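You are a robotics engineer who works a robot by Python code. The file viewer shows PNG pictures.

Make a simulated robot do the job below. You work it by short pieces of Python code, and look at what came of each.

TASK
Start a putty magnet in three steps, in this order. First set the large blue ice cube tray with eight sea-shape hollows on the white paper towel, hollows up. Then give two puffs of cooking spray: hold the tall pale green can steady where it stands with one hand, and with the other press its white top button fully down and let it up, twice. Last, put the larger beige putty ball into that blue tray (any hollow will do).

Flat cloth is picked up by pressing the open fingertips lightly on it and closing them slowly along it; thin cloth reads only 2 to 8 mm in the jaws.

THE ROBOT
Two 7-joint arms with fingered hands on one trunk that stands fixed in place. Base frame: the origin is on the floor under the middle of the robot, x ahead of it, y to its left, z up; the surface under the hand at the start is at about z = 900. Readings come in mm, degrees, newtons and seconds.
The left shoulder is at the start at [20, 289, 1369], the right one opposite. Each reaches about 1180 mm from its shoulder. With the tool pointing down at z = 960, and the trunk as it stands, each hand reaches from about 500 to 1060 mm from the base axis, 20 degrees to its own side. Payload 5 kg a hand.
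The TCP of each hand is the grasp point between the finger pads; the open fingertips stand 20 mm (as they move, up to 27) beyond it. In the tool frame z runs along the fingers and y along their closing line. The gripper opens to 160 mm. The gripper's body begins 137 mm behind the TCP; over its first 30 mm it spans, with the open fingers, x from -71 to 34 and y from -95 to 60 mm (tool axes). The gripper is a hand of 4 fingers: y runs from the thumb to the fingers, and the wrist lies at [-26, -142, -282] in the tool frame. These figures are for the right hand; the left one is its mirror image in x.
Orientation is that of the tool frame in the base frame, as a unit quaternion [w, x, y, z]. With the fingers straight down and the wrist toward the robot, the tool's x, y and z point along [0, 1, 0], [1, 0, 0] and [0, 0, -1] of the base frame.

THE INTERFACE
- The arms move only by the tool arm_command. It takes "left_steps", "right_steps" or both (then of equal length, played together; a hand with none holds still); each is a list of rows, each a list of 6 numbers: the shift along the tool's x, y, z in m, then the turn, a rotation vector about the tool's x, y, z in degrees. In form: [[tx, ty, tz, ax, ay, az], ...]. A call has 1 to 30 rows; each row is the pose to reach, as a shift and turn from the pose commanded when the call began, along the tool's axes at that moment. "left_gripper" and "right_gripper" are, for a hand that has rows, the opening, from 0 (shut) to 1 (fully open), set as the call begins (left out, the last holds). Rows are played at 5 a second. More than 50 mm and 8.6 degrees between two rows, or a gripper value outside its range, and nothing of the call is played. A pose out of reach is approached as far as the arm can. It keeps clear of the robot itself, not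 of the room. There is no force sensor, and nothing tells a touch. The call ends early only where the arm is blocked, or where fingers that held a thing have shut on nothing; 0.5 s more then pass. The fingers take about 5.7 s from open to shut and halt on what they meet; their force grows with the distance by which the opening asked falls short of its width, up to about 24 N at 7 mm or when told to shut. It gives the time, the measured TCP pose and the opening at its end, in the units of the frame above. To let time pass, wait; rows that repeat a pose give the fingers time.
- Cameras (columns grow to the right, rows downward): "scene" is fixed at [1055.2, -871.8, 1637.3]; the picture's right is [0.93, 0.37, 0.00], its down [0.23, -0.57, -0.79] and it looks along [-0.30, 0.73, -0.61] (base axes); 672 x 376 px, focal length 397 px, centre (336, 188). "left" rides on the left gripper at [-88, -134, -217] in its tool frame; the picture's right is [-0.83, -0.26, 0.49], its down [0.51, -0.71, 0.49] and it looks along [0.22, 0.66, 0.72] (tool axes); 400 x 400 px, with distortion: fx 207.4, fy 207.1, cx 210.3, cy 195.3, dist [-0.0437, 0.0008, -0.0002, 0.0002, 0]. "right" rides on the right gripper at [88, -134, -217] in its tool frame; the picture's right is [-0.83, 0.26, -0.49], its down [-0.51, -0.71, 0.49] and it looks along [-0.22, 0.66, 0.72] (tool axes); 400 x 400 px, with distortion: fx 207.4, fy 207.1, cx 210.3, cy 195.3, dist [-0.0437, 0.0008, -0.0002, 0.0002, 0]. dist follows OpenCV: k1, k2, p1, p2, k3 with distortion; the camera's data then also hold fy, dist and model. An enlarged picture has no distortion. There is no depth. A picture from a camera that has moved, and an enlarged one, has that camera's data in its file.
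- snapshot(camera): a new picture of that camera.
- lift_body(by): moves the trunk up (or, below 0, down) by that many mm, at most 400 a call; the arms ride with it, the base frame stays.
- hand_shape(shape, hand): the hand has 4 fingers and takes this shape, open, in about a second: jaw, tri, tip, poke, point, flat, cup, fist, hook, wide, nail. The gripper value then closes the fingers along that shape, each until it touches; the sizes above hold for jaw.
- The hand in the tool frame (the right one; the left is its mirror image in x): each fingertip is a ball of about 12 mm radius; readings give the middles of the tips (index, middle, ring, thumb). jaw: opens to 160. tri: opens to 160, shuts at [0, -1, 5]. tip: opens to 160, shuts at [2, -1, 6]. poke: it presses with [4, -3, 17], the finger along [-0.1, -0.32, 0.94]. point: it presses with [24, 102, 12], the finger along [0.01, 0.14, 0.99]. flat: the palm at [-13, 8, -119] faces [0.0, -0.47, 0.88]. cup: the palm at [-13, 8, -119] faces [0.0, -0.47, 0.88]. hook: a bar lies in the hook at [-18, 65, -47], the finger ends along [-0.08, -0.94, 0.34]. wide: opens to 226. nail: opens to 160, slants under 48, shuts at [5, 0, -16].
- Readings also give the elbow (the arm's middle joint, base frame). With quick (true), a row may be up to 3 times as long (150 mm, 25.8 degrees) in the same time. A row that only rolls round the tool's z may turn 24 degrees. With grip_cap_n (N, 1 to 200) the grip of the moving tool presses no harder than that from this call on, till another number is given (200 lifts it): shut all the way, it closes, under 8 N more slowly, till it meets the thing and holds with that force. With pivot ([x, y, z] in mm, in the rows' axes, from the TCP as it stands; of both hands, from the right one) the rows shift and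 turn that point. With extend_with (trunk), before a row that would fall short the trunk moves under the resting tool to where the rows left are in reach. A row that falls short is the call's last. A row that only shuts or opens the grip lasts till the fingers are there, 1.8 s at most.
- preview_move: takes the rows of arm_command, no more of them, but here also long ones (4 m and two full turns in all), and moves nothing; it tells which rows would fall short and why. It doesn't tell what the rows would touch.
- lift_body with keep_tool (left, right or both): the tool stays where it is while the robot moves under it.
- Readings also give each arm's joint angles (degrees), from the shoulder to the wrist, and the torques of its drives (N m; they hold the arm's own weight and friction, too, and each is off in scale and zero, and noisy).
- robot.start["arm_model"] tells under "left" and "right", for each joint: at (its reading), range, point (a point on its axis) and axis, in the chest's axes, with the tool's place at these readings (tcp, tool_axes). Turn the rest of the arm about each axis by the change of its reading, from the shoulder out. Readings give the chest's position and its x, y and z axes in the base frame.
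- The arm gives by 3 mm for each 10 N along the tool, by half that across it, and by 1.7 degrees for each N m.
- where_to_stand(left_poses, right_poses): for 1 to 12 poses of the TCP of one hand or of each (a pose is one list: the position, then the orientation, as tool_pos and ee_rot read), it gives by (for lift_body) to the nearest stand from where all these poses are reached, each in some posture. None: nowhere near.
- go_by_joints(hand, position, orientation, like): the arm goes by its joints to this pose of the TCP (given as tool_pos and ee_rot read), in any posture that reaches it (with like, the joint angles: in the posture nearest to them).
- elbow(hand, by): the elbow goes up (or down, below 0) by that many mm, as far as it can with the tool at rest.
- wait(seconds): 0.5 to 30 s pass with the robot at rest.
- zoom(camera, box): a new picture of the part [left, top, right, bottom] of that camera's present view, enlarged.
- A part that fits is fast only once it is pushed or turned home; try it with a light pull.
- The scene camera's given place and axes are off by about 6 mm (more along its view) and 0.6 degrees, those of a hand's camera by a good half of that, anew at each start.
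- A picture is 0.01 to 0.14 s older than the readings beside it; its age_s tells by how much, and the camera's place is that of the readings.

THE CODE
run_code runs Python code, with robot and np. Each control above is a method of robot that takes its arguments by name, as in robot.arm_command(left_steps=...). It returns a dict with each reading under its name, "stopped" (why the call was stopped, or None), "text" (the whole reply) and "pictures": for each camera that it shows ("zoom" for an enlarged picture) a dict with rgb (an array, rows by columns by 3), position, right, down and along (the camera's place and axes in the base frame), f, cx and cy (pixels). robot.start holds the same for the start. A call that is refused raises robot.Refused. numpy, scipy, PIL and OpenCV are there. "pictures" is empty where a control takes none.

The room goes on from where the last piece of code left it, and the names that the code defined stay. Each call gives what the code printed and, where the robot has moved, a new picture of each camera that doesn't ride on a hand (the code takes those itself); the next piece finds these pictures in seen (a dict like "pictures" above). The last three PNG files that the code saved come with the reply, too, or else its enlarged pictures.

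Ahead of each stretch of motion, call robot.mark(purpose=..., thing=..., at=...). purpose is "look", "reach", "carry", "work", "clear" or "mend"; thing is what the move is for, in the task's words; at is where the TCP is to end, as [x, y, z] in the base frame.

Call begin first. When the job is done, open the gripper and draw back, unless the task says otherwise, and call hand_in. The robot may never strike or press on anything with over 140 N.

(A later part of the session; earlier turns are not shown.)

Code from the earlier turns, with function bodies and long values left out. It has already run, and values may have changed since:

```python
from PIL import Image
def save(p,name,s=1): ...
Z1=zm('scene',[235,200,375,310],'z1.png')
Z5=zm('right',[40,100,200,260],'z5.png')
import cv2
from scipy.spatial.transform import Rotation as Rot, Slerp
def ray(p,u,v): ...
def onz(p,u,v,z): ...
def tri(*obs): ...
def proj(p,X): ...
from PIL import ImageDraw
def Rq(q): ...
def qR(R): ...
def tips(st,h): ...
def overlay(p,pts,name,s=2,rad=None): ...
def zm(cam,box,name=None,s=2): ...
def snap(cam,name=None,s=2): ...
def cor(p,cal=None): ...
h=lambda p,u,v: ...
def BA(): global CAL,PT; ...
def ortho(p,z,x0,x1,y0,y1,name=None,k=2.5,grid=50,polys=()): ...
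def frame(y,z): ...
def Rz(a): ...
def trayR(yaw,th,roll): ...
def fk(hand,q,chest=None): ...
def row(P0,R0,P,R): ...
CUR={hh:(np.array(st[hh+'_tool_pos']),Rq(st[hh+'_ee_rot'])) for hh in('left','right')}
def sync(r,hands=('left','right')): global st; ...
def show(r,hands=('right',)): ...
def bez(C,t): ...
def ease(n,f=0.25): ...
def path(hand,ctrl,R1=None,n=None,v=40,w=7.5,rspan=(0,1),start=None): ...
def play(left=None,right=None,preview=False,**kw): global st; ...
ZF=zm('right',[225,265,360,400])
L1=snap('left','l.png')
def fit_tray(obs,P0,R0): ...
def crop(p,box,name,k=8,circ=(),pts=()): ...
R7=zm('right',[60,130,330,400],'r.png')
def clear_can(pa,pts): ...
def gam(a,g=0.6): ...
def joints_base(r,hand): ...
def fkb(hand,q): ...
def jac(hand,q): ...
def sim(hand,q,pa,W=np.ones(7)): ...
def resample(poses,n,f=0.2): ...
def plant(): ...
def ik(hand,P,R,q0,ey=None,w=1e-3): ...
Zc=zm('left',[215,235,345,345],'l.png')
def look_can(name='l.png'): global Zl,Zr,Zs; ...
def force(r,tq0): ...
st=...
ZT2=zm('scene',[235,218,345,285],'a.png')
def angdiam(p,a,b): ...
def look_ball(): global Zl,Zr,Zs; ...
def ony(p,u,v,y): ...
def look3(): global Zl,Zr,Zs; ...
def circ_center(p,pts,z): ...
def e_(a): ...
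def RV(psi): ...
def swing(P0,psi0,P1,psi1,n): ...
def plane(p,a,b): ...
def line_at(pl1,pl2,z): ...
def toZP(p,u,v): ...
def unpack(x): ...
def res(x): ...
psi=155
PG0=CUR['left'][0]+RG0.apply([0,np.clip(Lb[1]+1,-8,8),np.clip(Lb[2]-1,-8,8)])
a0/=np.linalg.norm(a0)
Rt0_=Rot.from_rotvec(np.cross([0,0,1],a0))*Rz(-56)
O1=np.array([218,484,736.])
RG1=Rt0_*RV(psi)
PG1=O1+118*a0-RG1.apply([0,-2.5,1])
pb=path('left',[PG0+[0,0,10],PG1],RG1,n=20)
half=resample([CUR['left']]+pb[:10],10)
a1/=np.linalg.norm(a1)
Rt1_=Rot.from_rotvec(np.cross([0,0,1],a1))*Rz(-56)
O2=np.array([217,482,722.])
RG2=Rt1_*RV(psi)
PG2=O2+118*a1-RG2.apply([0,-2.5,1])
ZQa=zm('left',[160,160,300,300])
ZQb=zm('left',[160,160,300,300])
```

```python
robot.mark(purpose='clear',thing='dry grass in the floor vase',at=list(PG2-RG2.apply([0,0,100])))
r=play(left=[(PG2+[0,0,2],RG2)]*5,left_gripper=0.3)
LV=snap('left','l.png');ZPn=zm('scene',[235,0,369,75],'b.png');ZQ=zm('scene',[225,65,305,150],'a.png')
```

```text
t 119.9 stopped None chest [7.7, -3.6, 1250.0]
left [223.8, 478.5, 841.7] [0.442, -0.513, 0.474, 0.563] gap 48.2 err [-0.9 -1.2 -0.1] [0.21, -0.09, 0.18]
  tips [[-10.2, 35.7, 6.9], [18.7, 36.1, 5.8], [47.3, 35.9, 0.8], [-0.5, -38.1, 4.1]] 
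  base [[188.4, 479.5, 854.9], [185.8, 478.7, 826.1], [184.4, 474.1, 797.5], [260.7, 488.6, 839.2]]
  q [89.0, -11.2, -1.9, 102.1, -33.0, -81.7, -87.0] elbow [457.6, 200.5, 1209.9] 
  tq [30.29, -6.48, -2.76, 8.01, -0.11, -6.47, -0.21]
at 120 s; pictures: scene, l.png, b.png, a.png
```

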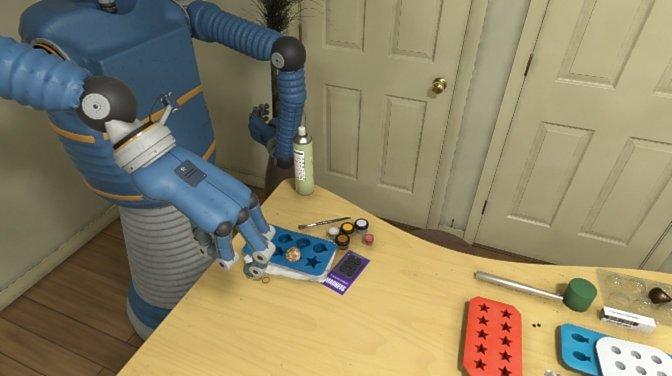

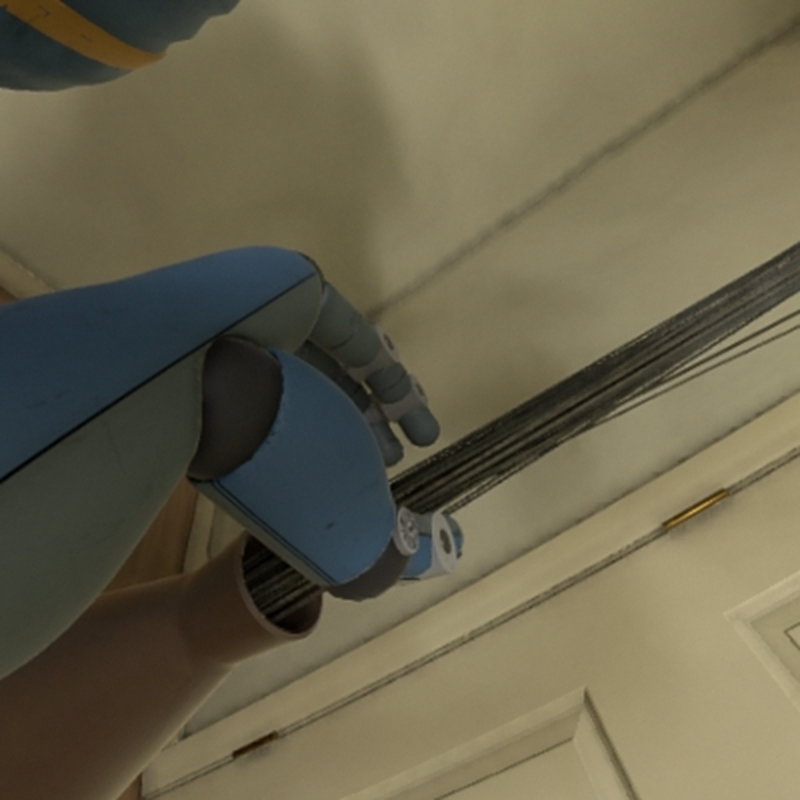

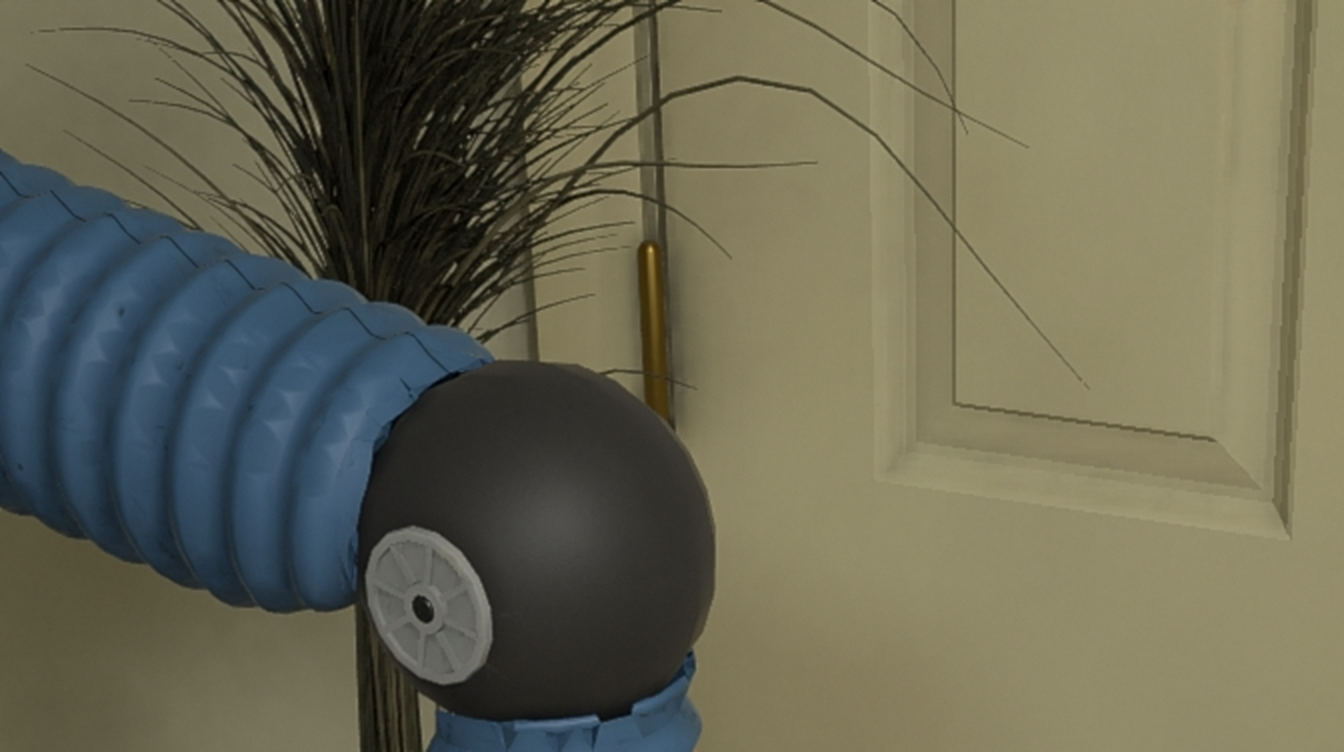

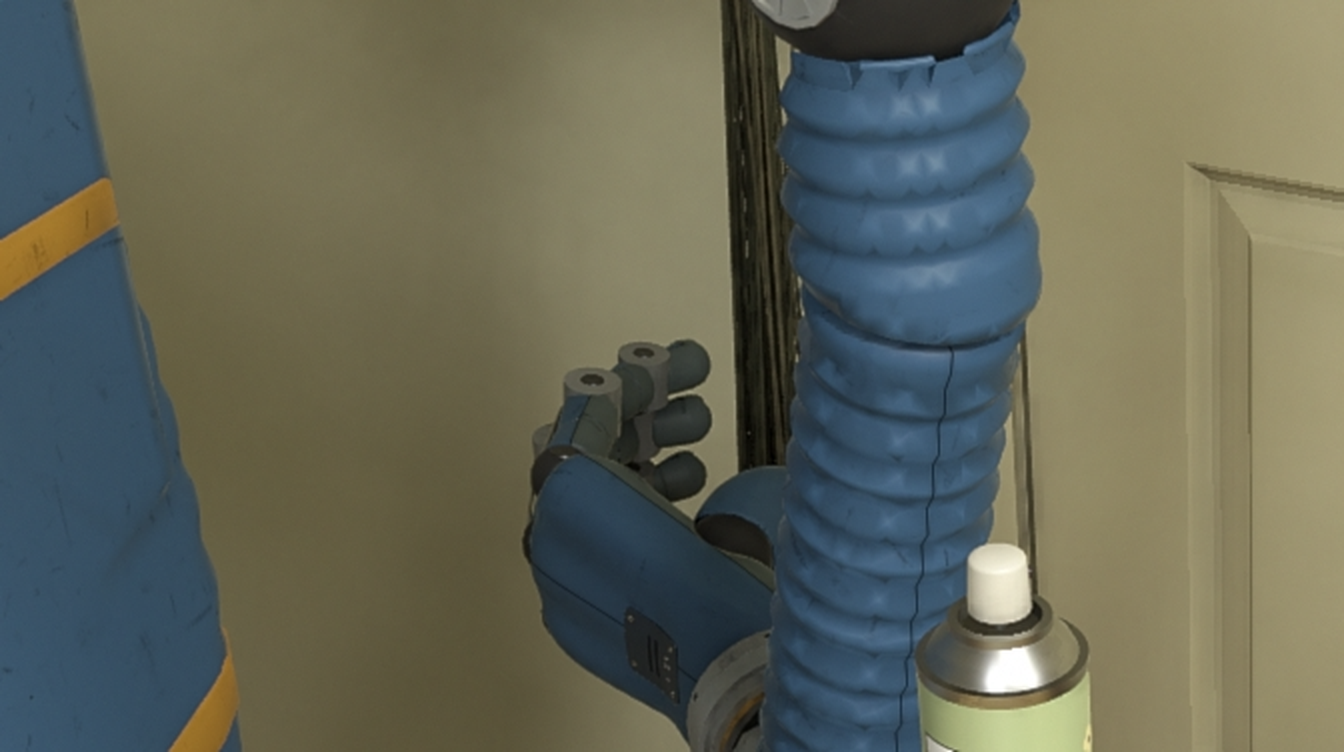

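```python
P=CUR['left'][0]
pa=[CUR['left']]*3+path('left',[P-RG2.apply([0,0,70]),[265,378,875]],RV(115),n=9)
o=sim('left',st['left_joint angles'],pa);print(o[-1],fkb('left',o[-1][0])[2][5])
print([R.inv().apply(np.array([230,483,P_[2]])-P_)[1:].round().tolist() for P_,R in pa])
pv=play(left=pa,preview=True)
if 'every row is in reach' in pv['text']:
    robot.mark(purpose='clear',thing='dry grass in the floor vase',at=[265,378,875])
    r=play(left=pa,left_gripper=0.7)
    LV=snap('left','l.png');ZPn=zm('scene',[235,0,369,75],'b.png');Rf=zm('right',[0,170,200,370],'r.png')
```

```text
(array([ 95.8,  -9.2,   4.5,  92.7, -18.4, -94. , -87.5]), array([ 462. ,  217.7, 1258.3])) [513.3 182.7 848.7]
[[-6.0, 2.0], [-6.0, 2.0], [-6.0, 2.0], [-6.0, 6.0], [-6.0, 18.0], [-7.0, 35.0], [-8.0, 52.0], [-10.0, 68.0], [-11.0, 84.0], [-12.0, 98.0], [-13.0, 107.0], [-13.0, 110.0]]
12 rows: every row is in reach
left fingertips at the last pose, as now bent (base frame): [[230.0, 368.0, 886.0], [230.0, 368.0, 856.0], [231.0, 362.0, 827.0], [298.0, 398.0, 875.0]]
t 124.0 stopped None chest [8.4, -4.1, 1250.6]
left [265.6, 379.2, 874.9] [0.378, -0.595, 0.381, 0.598] gap 109.8 err [ 0.6  1.2 -0.1] [-0.07, 0.34, 0.07]
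  tips [[-12.1, 67.9, 5.8], [18.9, 68.5, 5.5], [48.1, 69.0, 0.5], [-0.4, -70.1, 4.2]] 
  base [[201.7, 355.7, 887.4], [201.1, 355.1, 856.4], [202.6, 350.4, 827.2], [327.3, 412.7, 874.9]]
  q [95.8, -8.7, 4.6, 93.7, -18.9, -92.9, -87.3] elbow [461.6, 218.5, 1262.9] 
  tq [33.31, -6.24, 0.76, 0.29, -0.32, -6.7, -0.36]
at 124 s; pictures: scene, l.png, b.png, r.png
```

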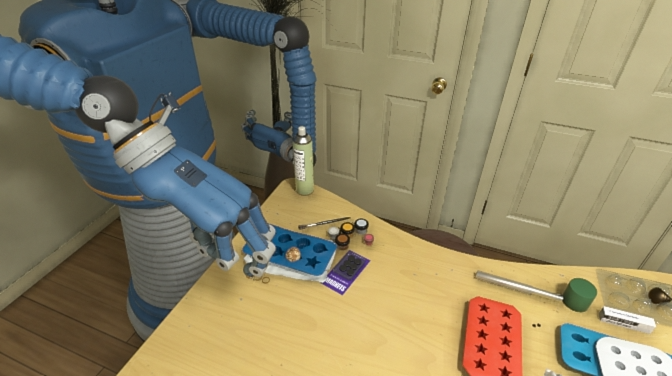

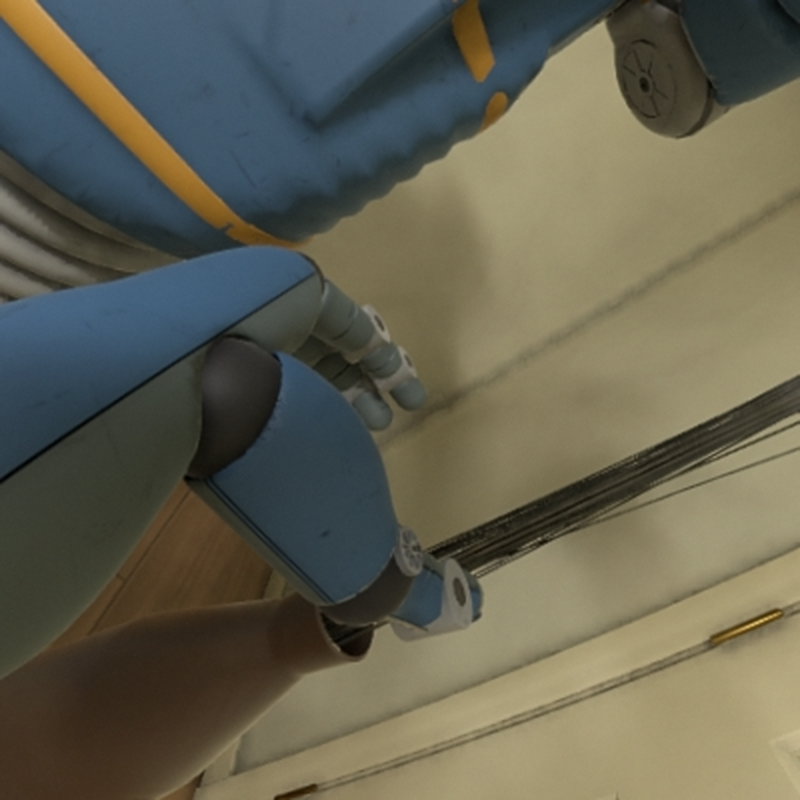

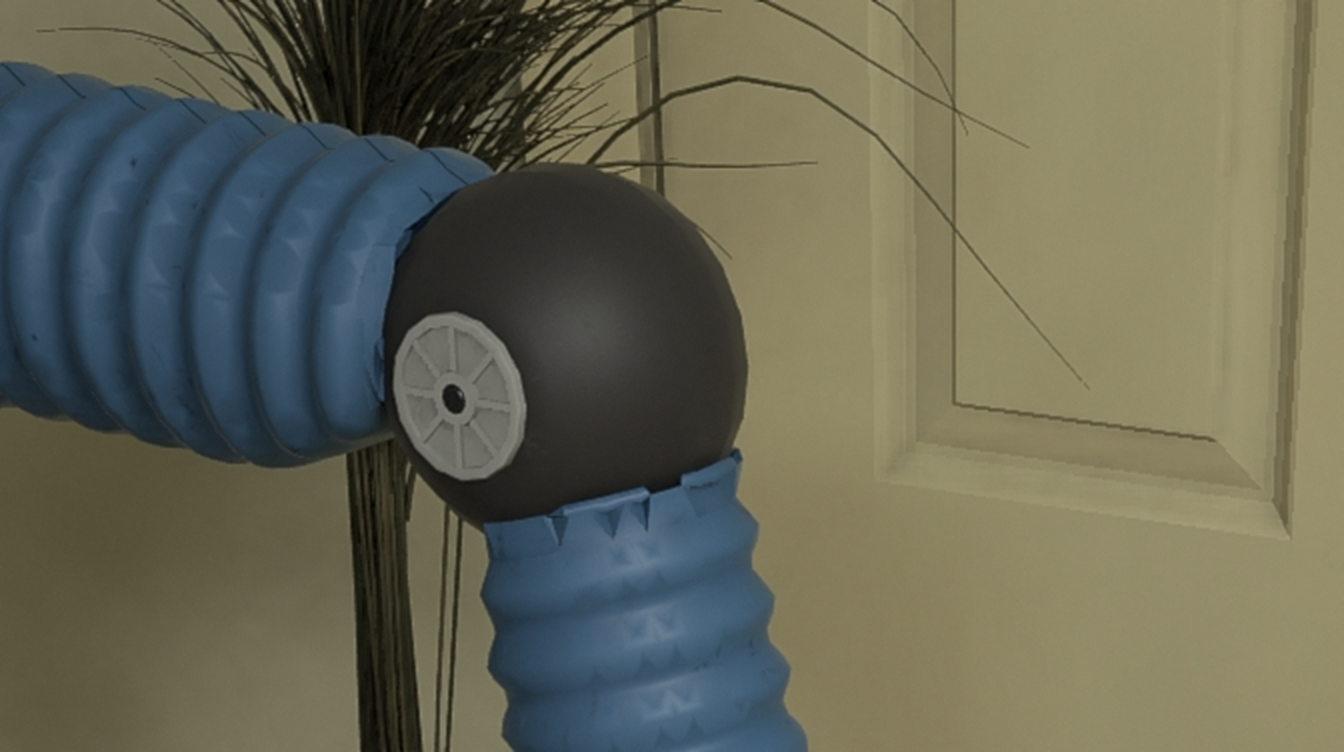

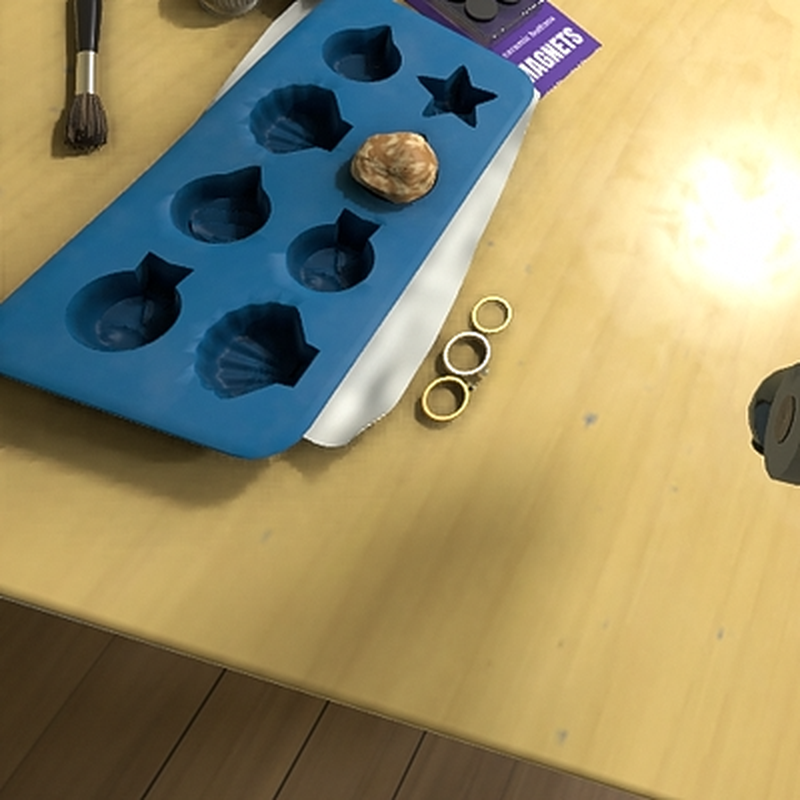

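```python
def unwrap(p,C,r=16.0,z0=901,z1=919,k=2):
    az=np.radians(np.arange(0,360,1/k/1.5));zs=np.arange(z1,z0,-1/(k*3));A,Z=np.meshgrid(az,zs)
    P=np.stack([C[0]+r*np.cos(A),C[1]+r*np.sin(A),Z],-1);q=cor(p)
    uv=proj(q,P.reshape(-1,3)).reshape(*A.shape,2).astype(np.float32)-.5
    im=cv2.remap(p['rgb'],uv[...,0],uv[...,1],cv2.INTER_CUBIC)
    vis=((q['position'][0]-P[...,0])*np.cos(A)+(q['position'][1]-P[...,1])*np.sin(A))>0
    im[~vis]=(0,0,120);return gam(im)
Rj=zm('right',[*(proj(cor(snap('right')),[803,-195,915])[0]-20).astype(int).tolist(),*(proj(cor(snap('right')),[803,-195,915])[0]+20).astype(int).tolist()],'r.png')
Sj=zm('scene',[315,212,385,262],'b.png')
rows=[]
for p,(u,v) in ((Z1,(478,144)),(Z5,(327/2,299/2)),(ZF,(394/2,551/2)),(L1,(790/2,401/2)),(ZT2,(1263/2,231/2)),(R7,(138/2,378/2)),(Zc,(684/2,10/2))):
    C=onz(cor(p),u,v,928.3);print(C);rows.append(unwrap(p,C));rows.append(np.full((4,1080,3),255,np.uint8))
im=Image.fromarray(np.concatenate(rows));d=ImageDraw.Draw(im)
for a in range(0,360,30): d.text((a*3,0),str(a),fill='red')
im.save('a.png')
```

```text
[ 818.6 -213.1  928.3]
[ 819.  -212.8  928.3]
[ 818.7 -213.1  928.3]
[ 818.1 -204.4  928.3]
[ 805.4 -205.4  928.3]
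[ 823.7 -216.5  928.3]
[ 801.9 -199.9  928.3]
at 124 s; pictures: r.png, b.png, a.png
```

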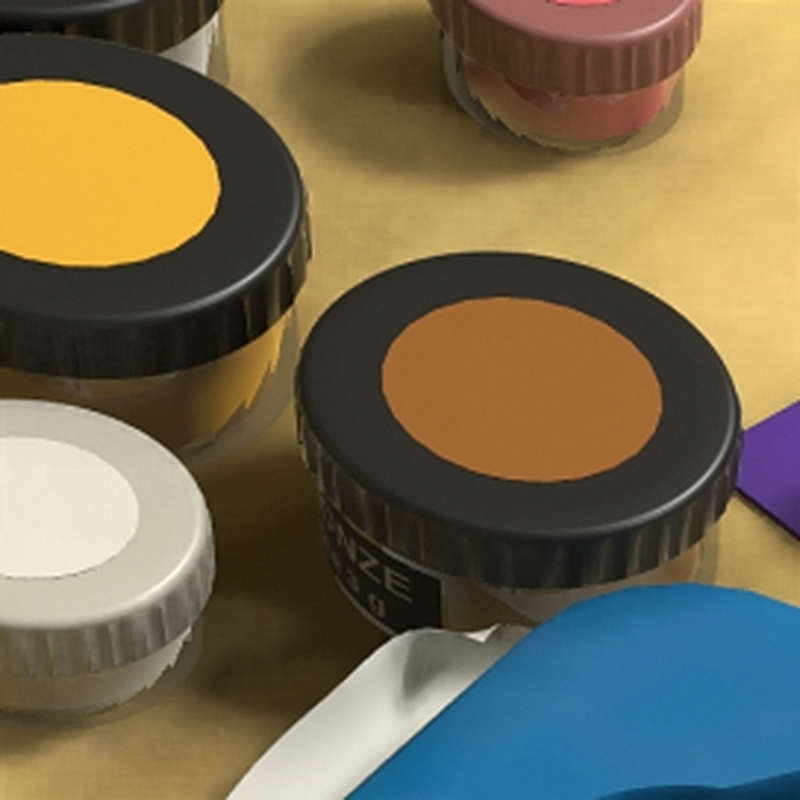

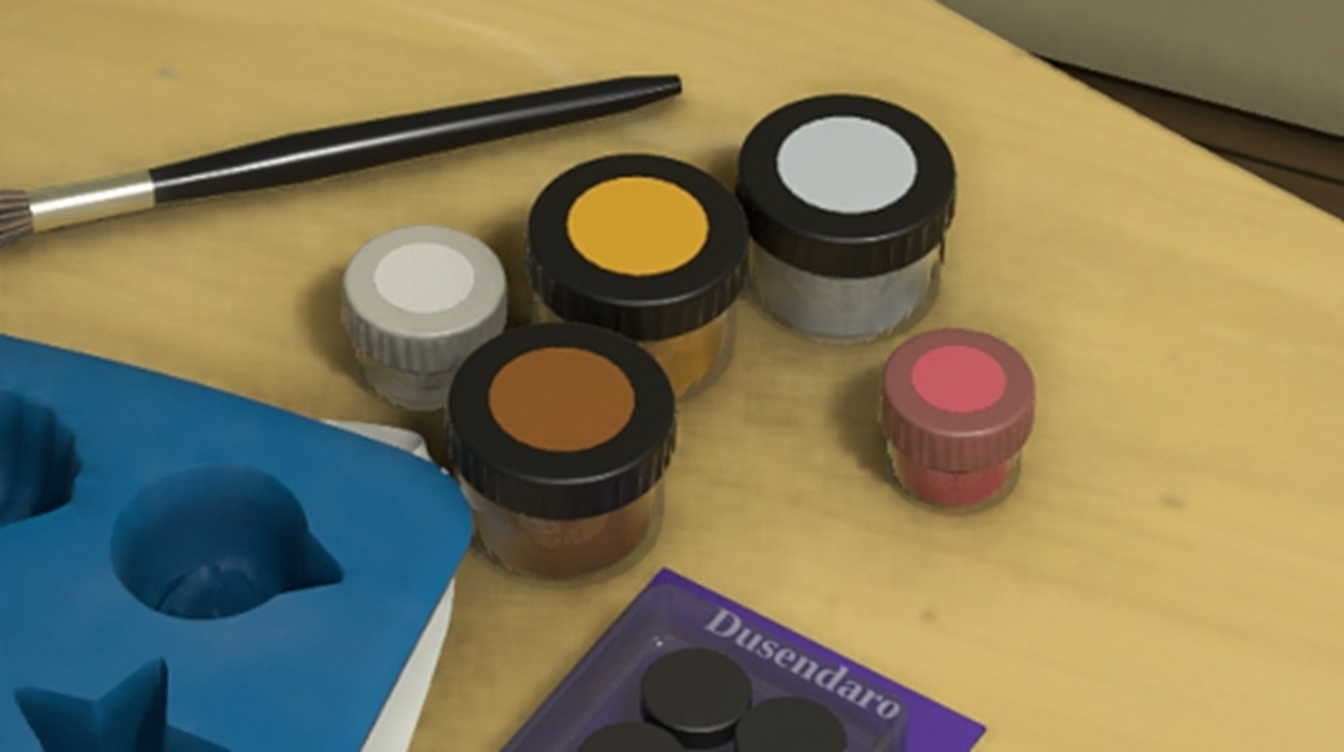

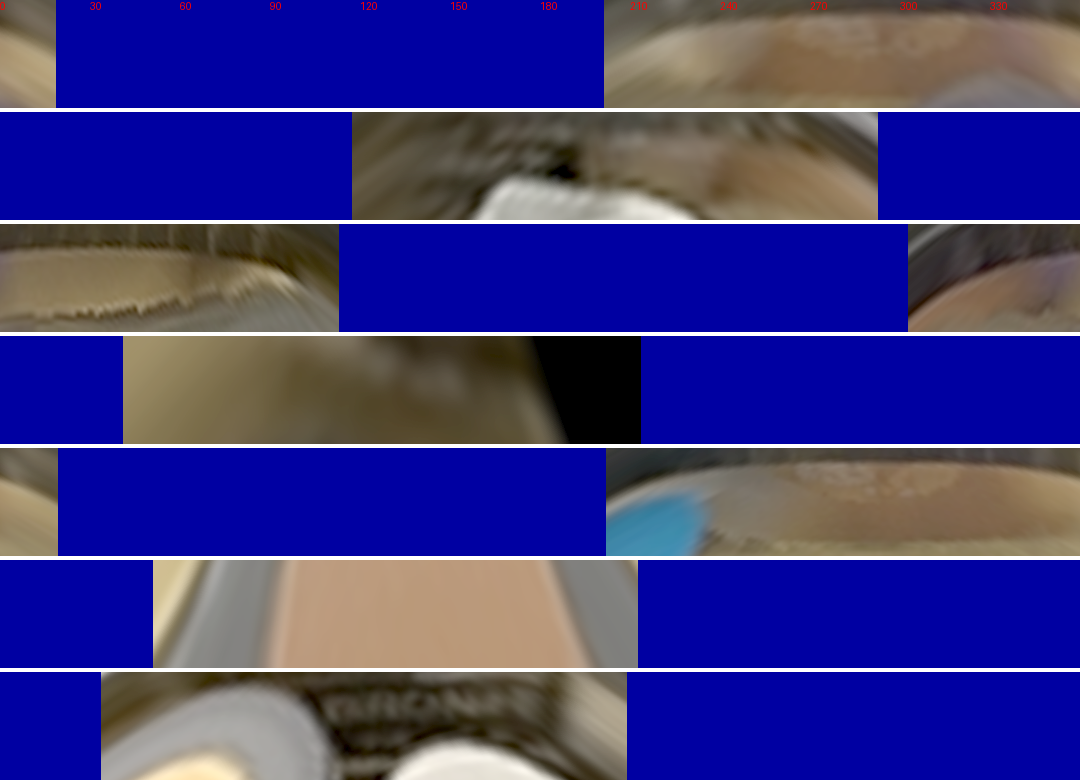

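Request:
hand_in()

```text
Handed in.
```

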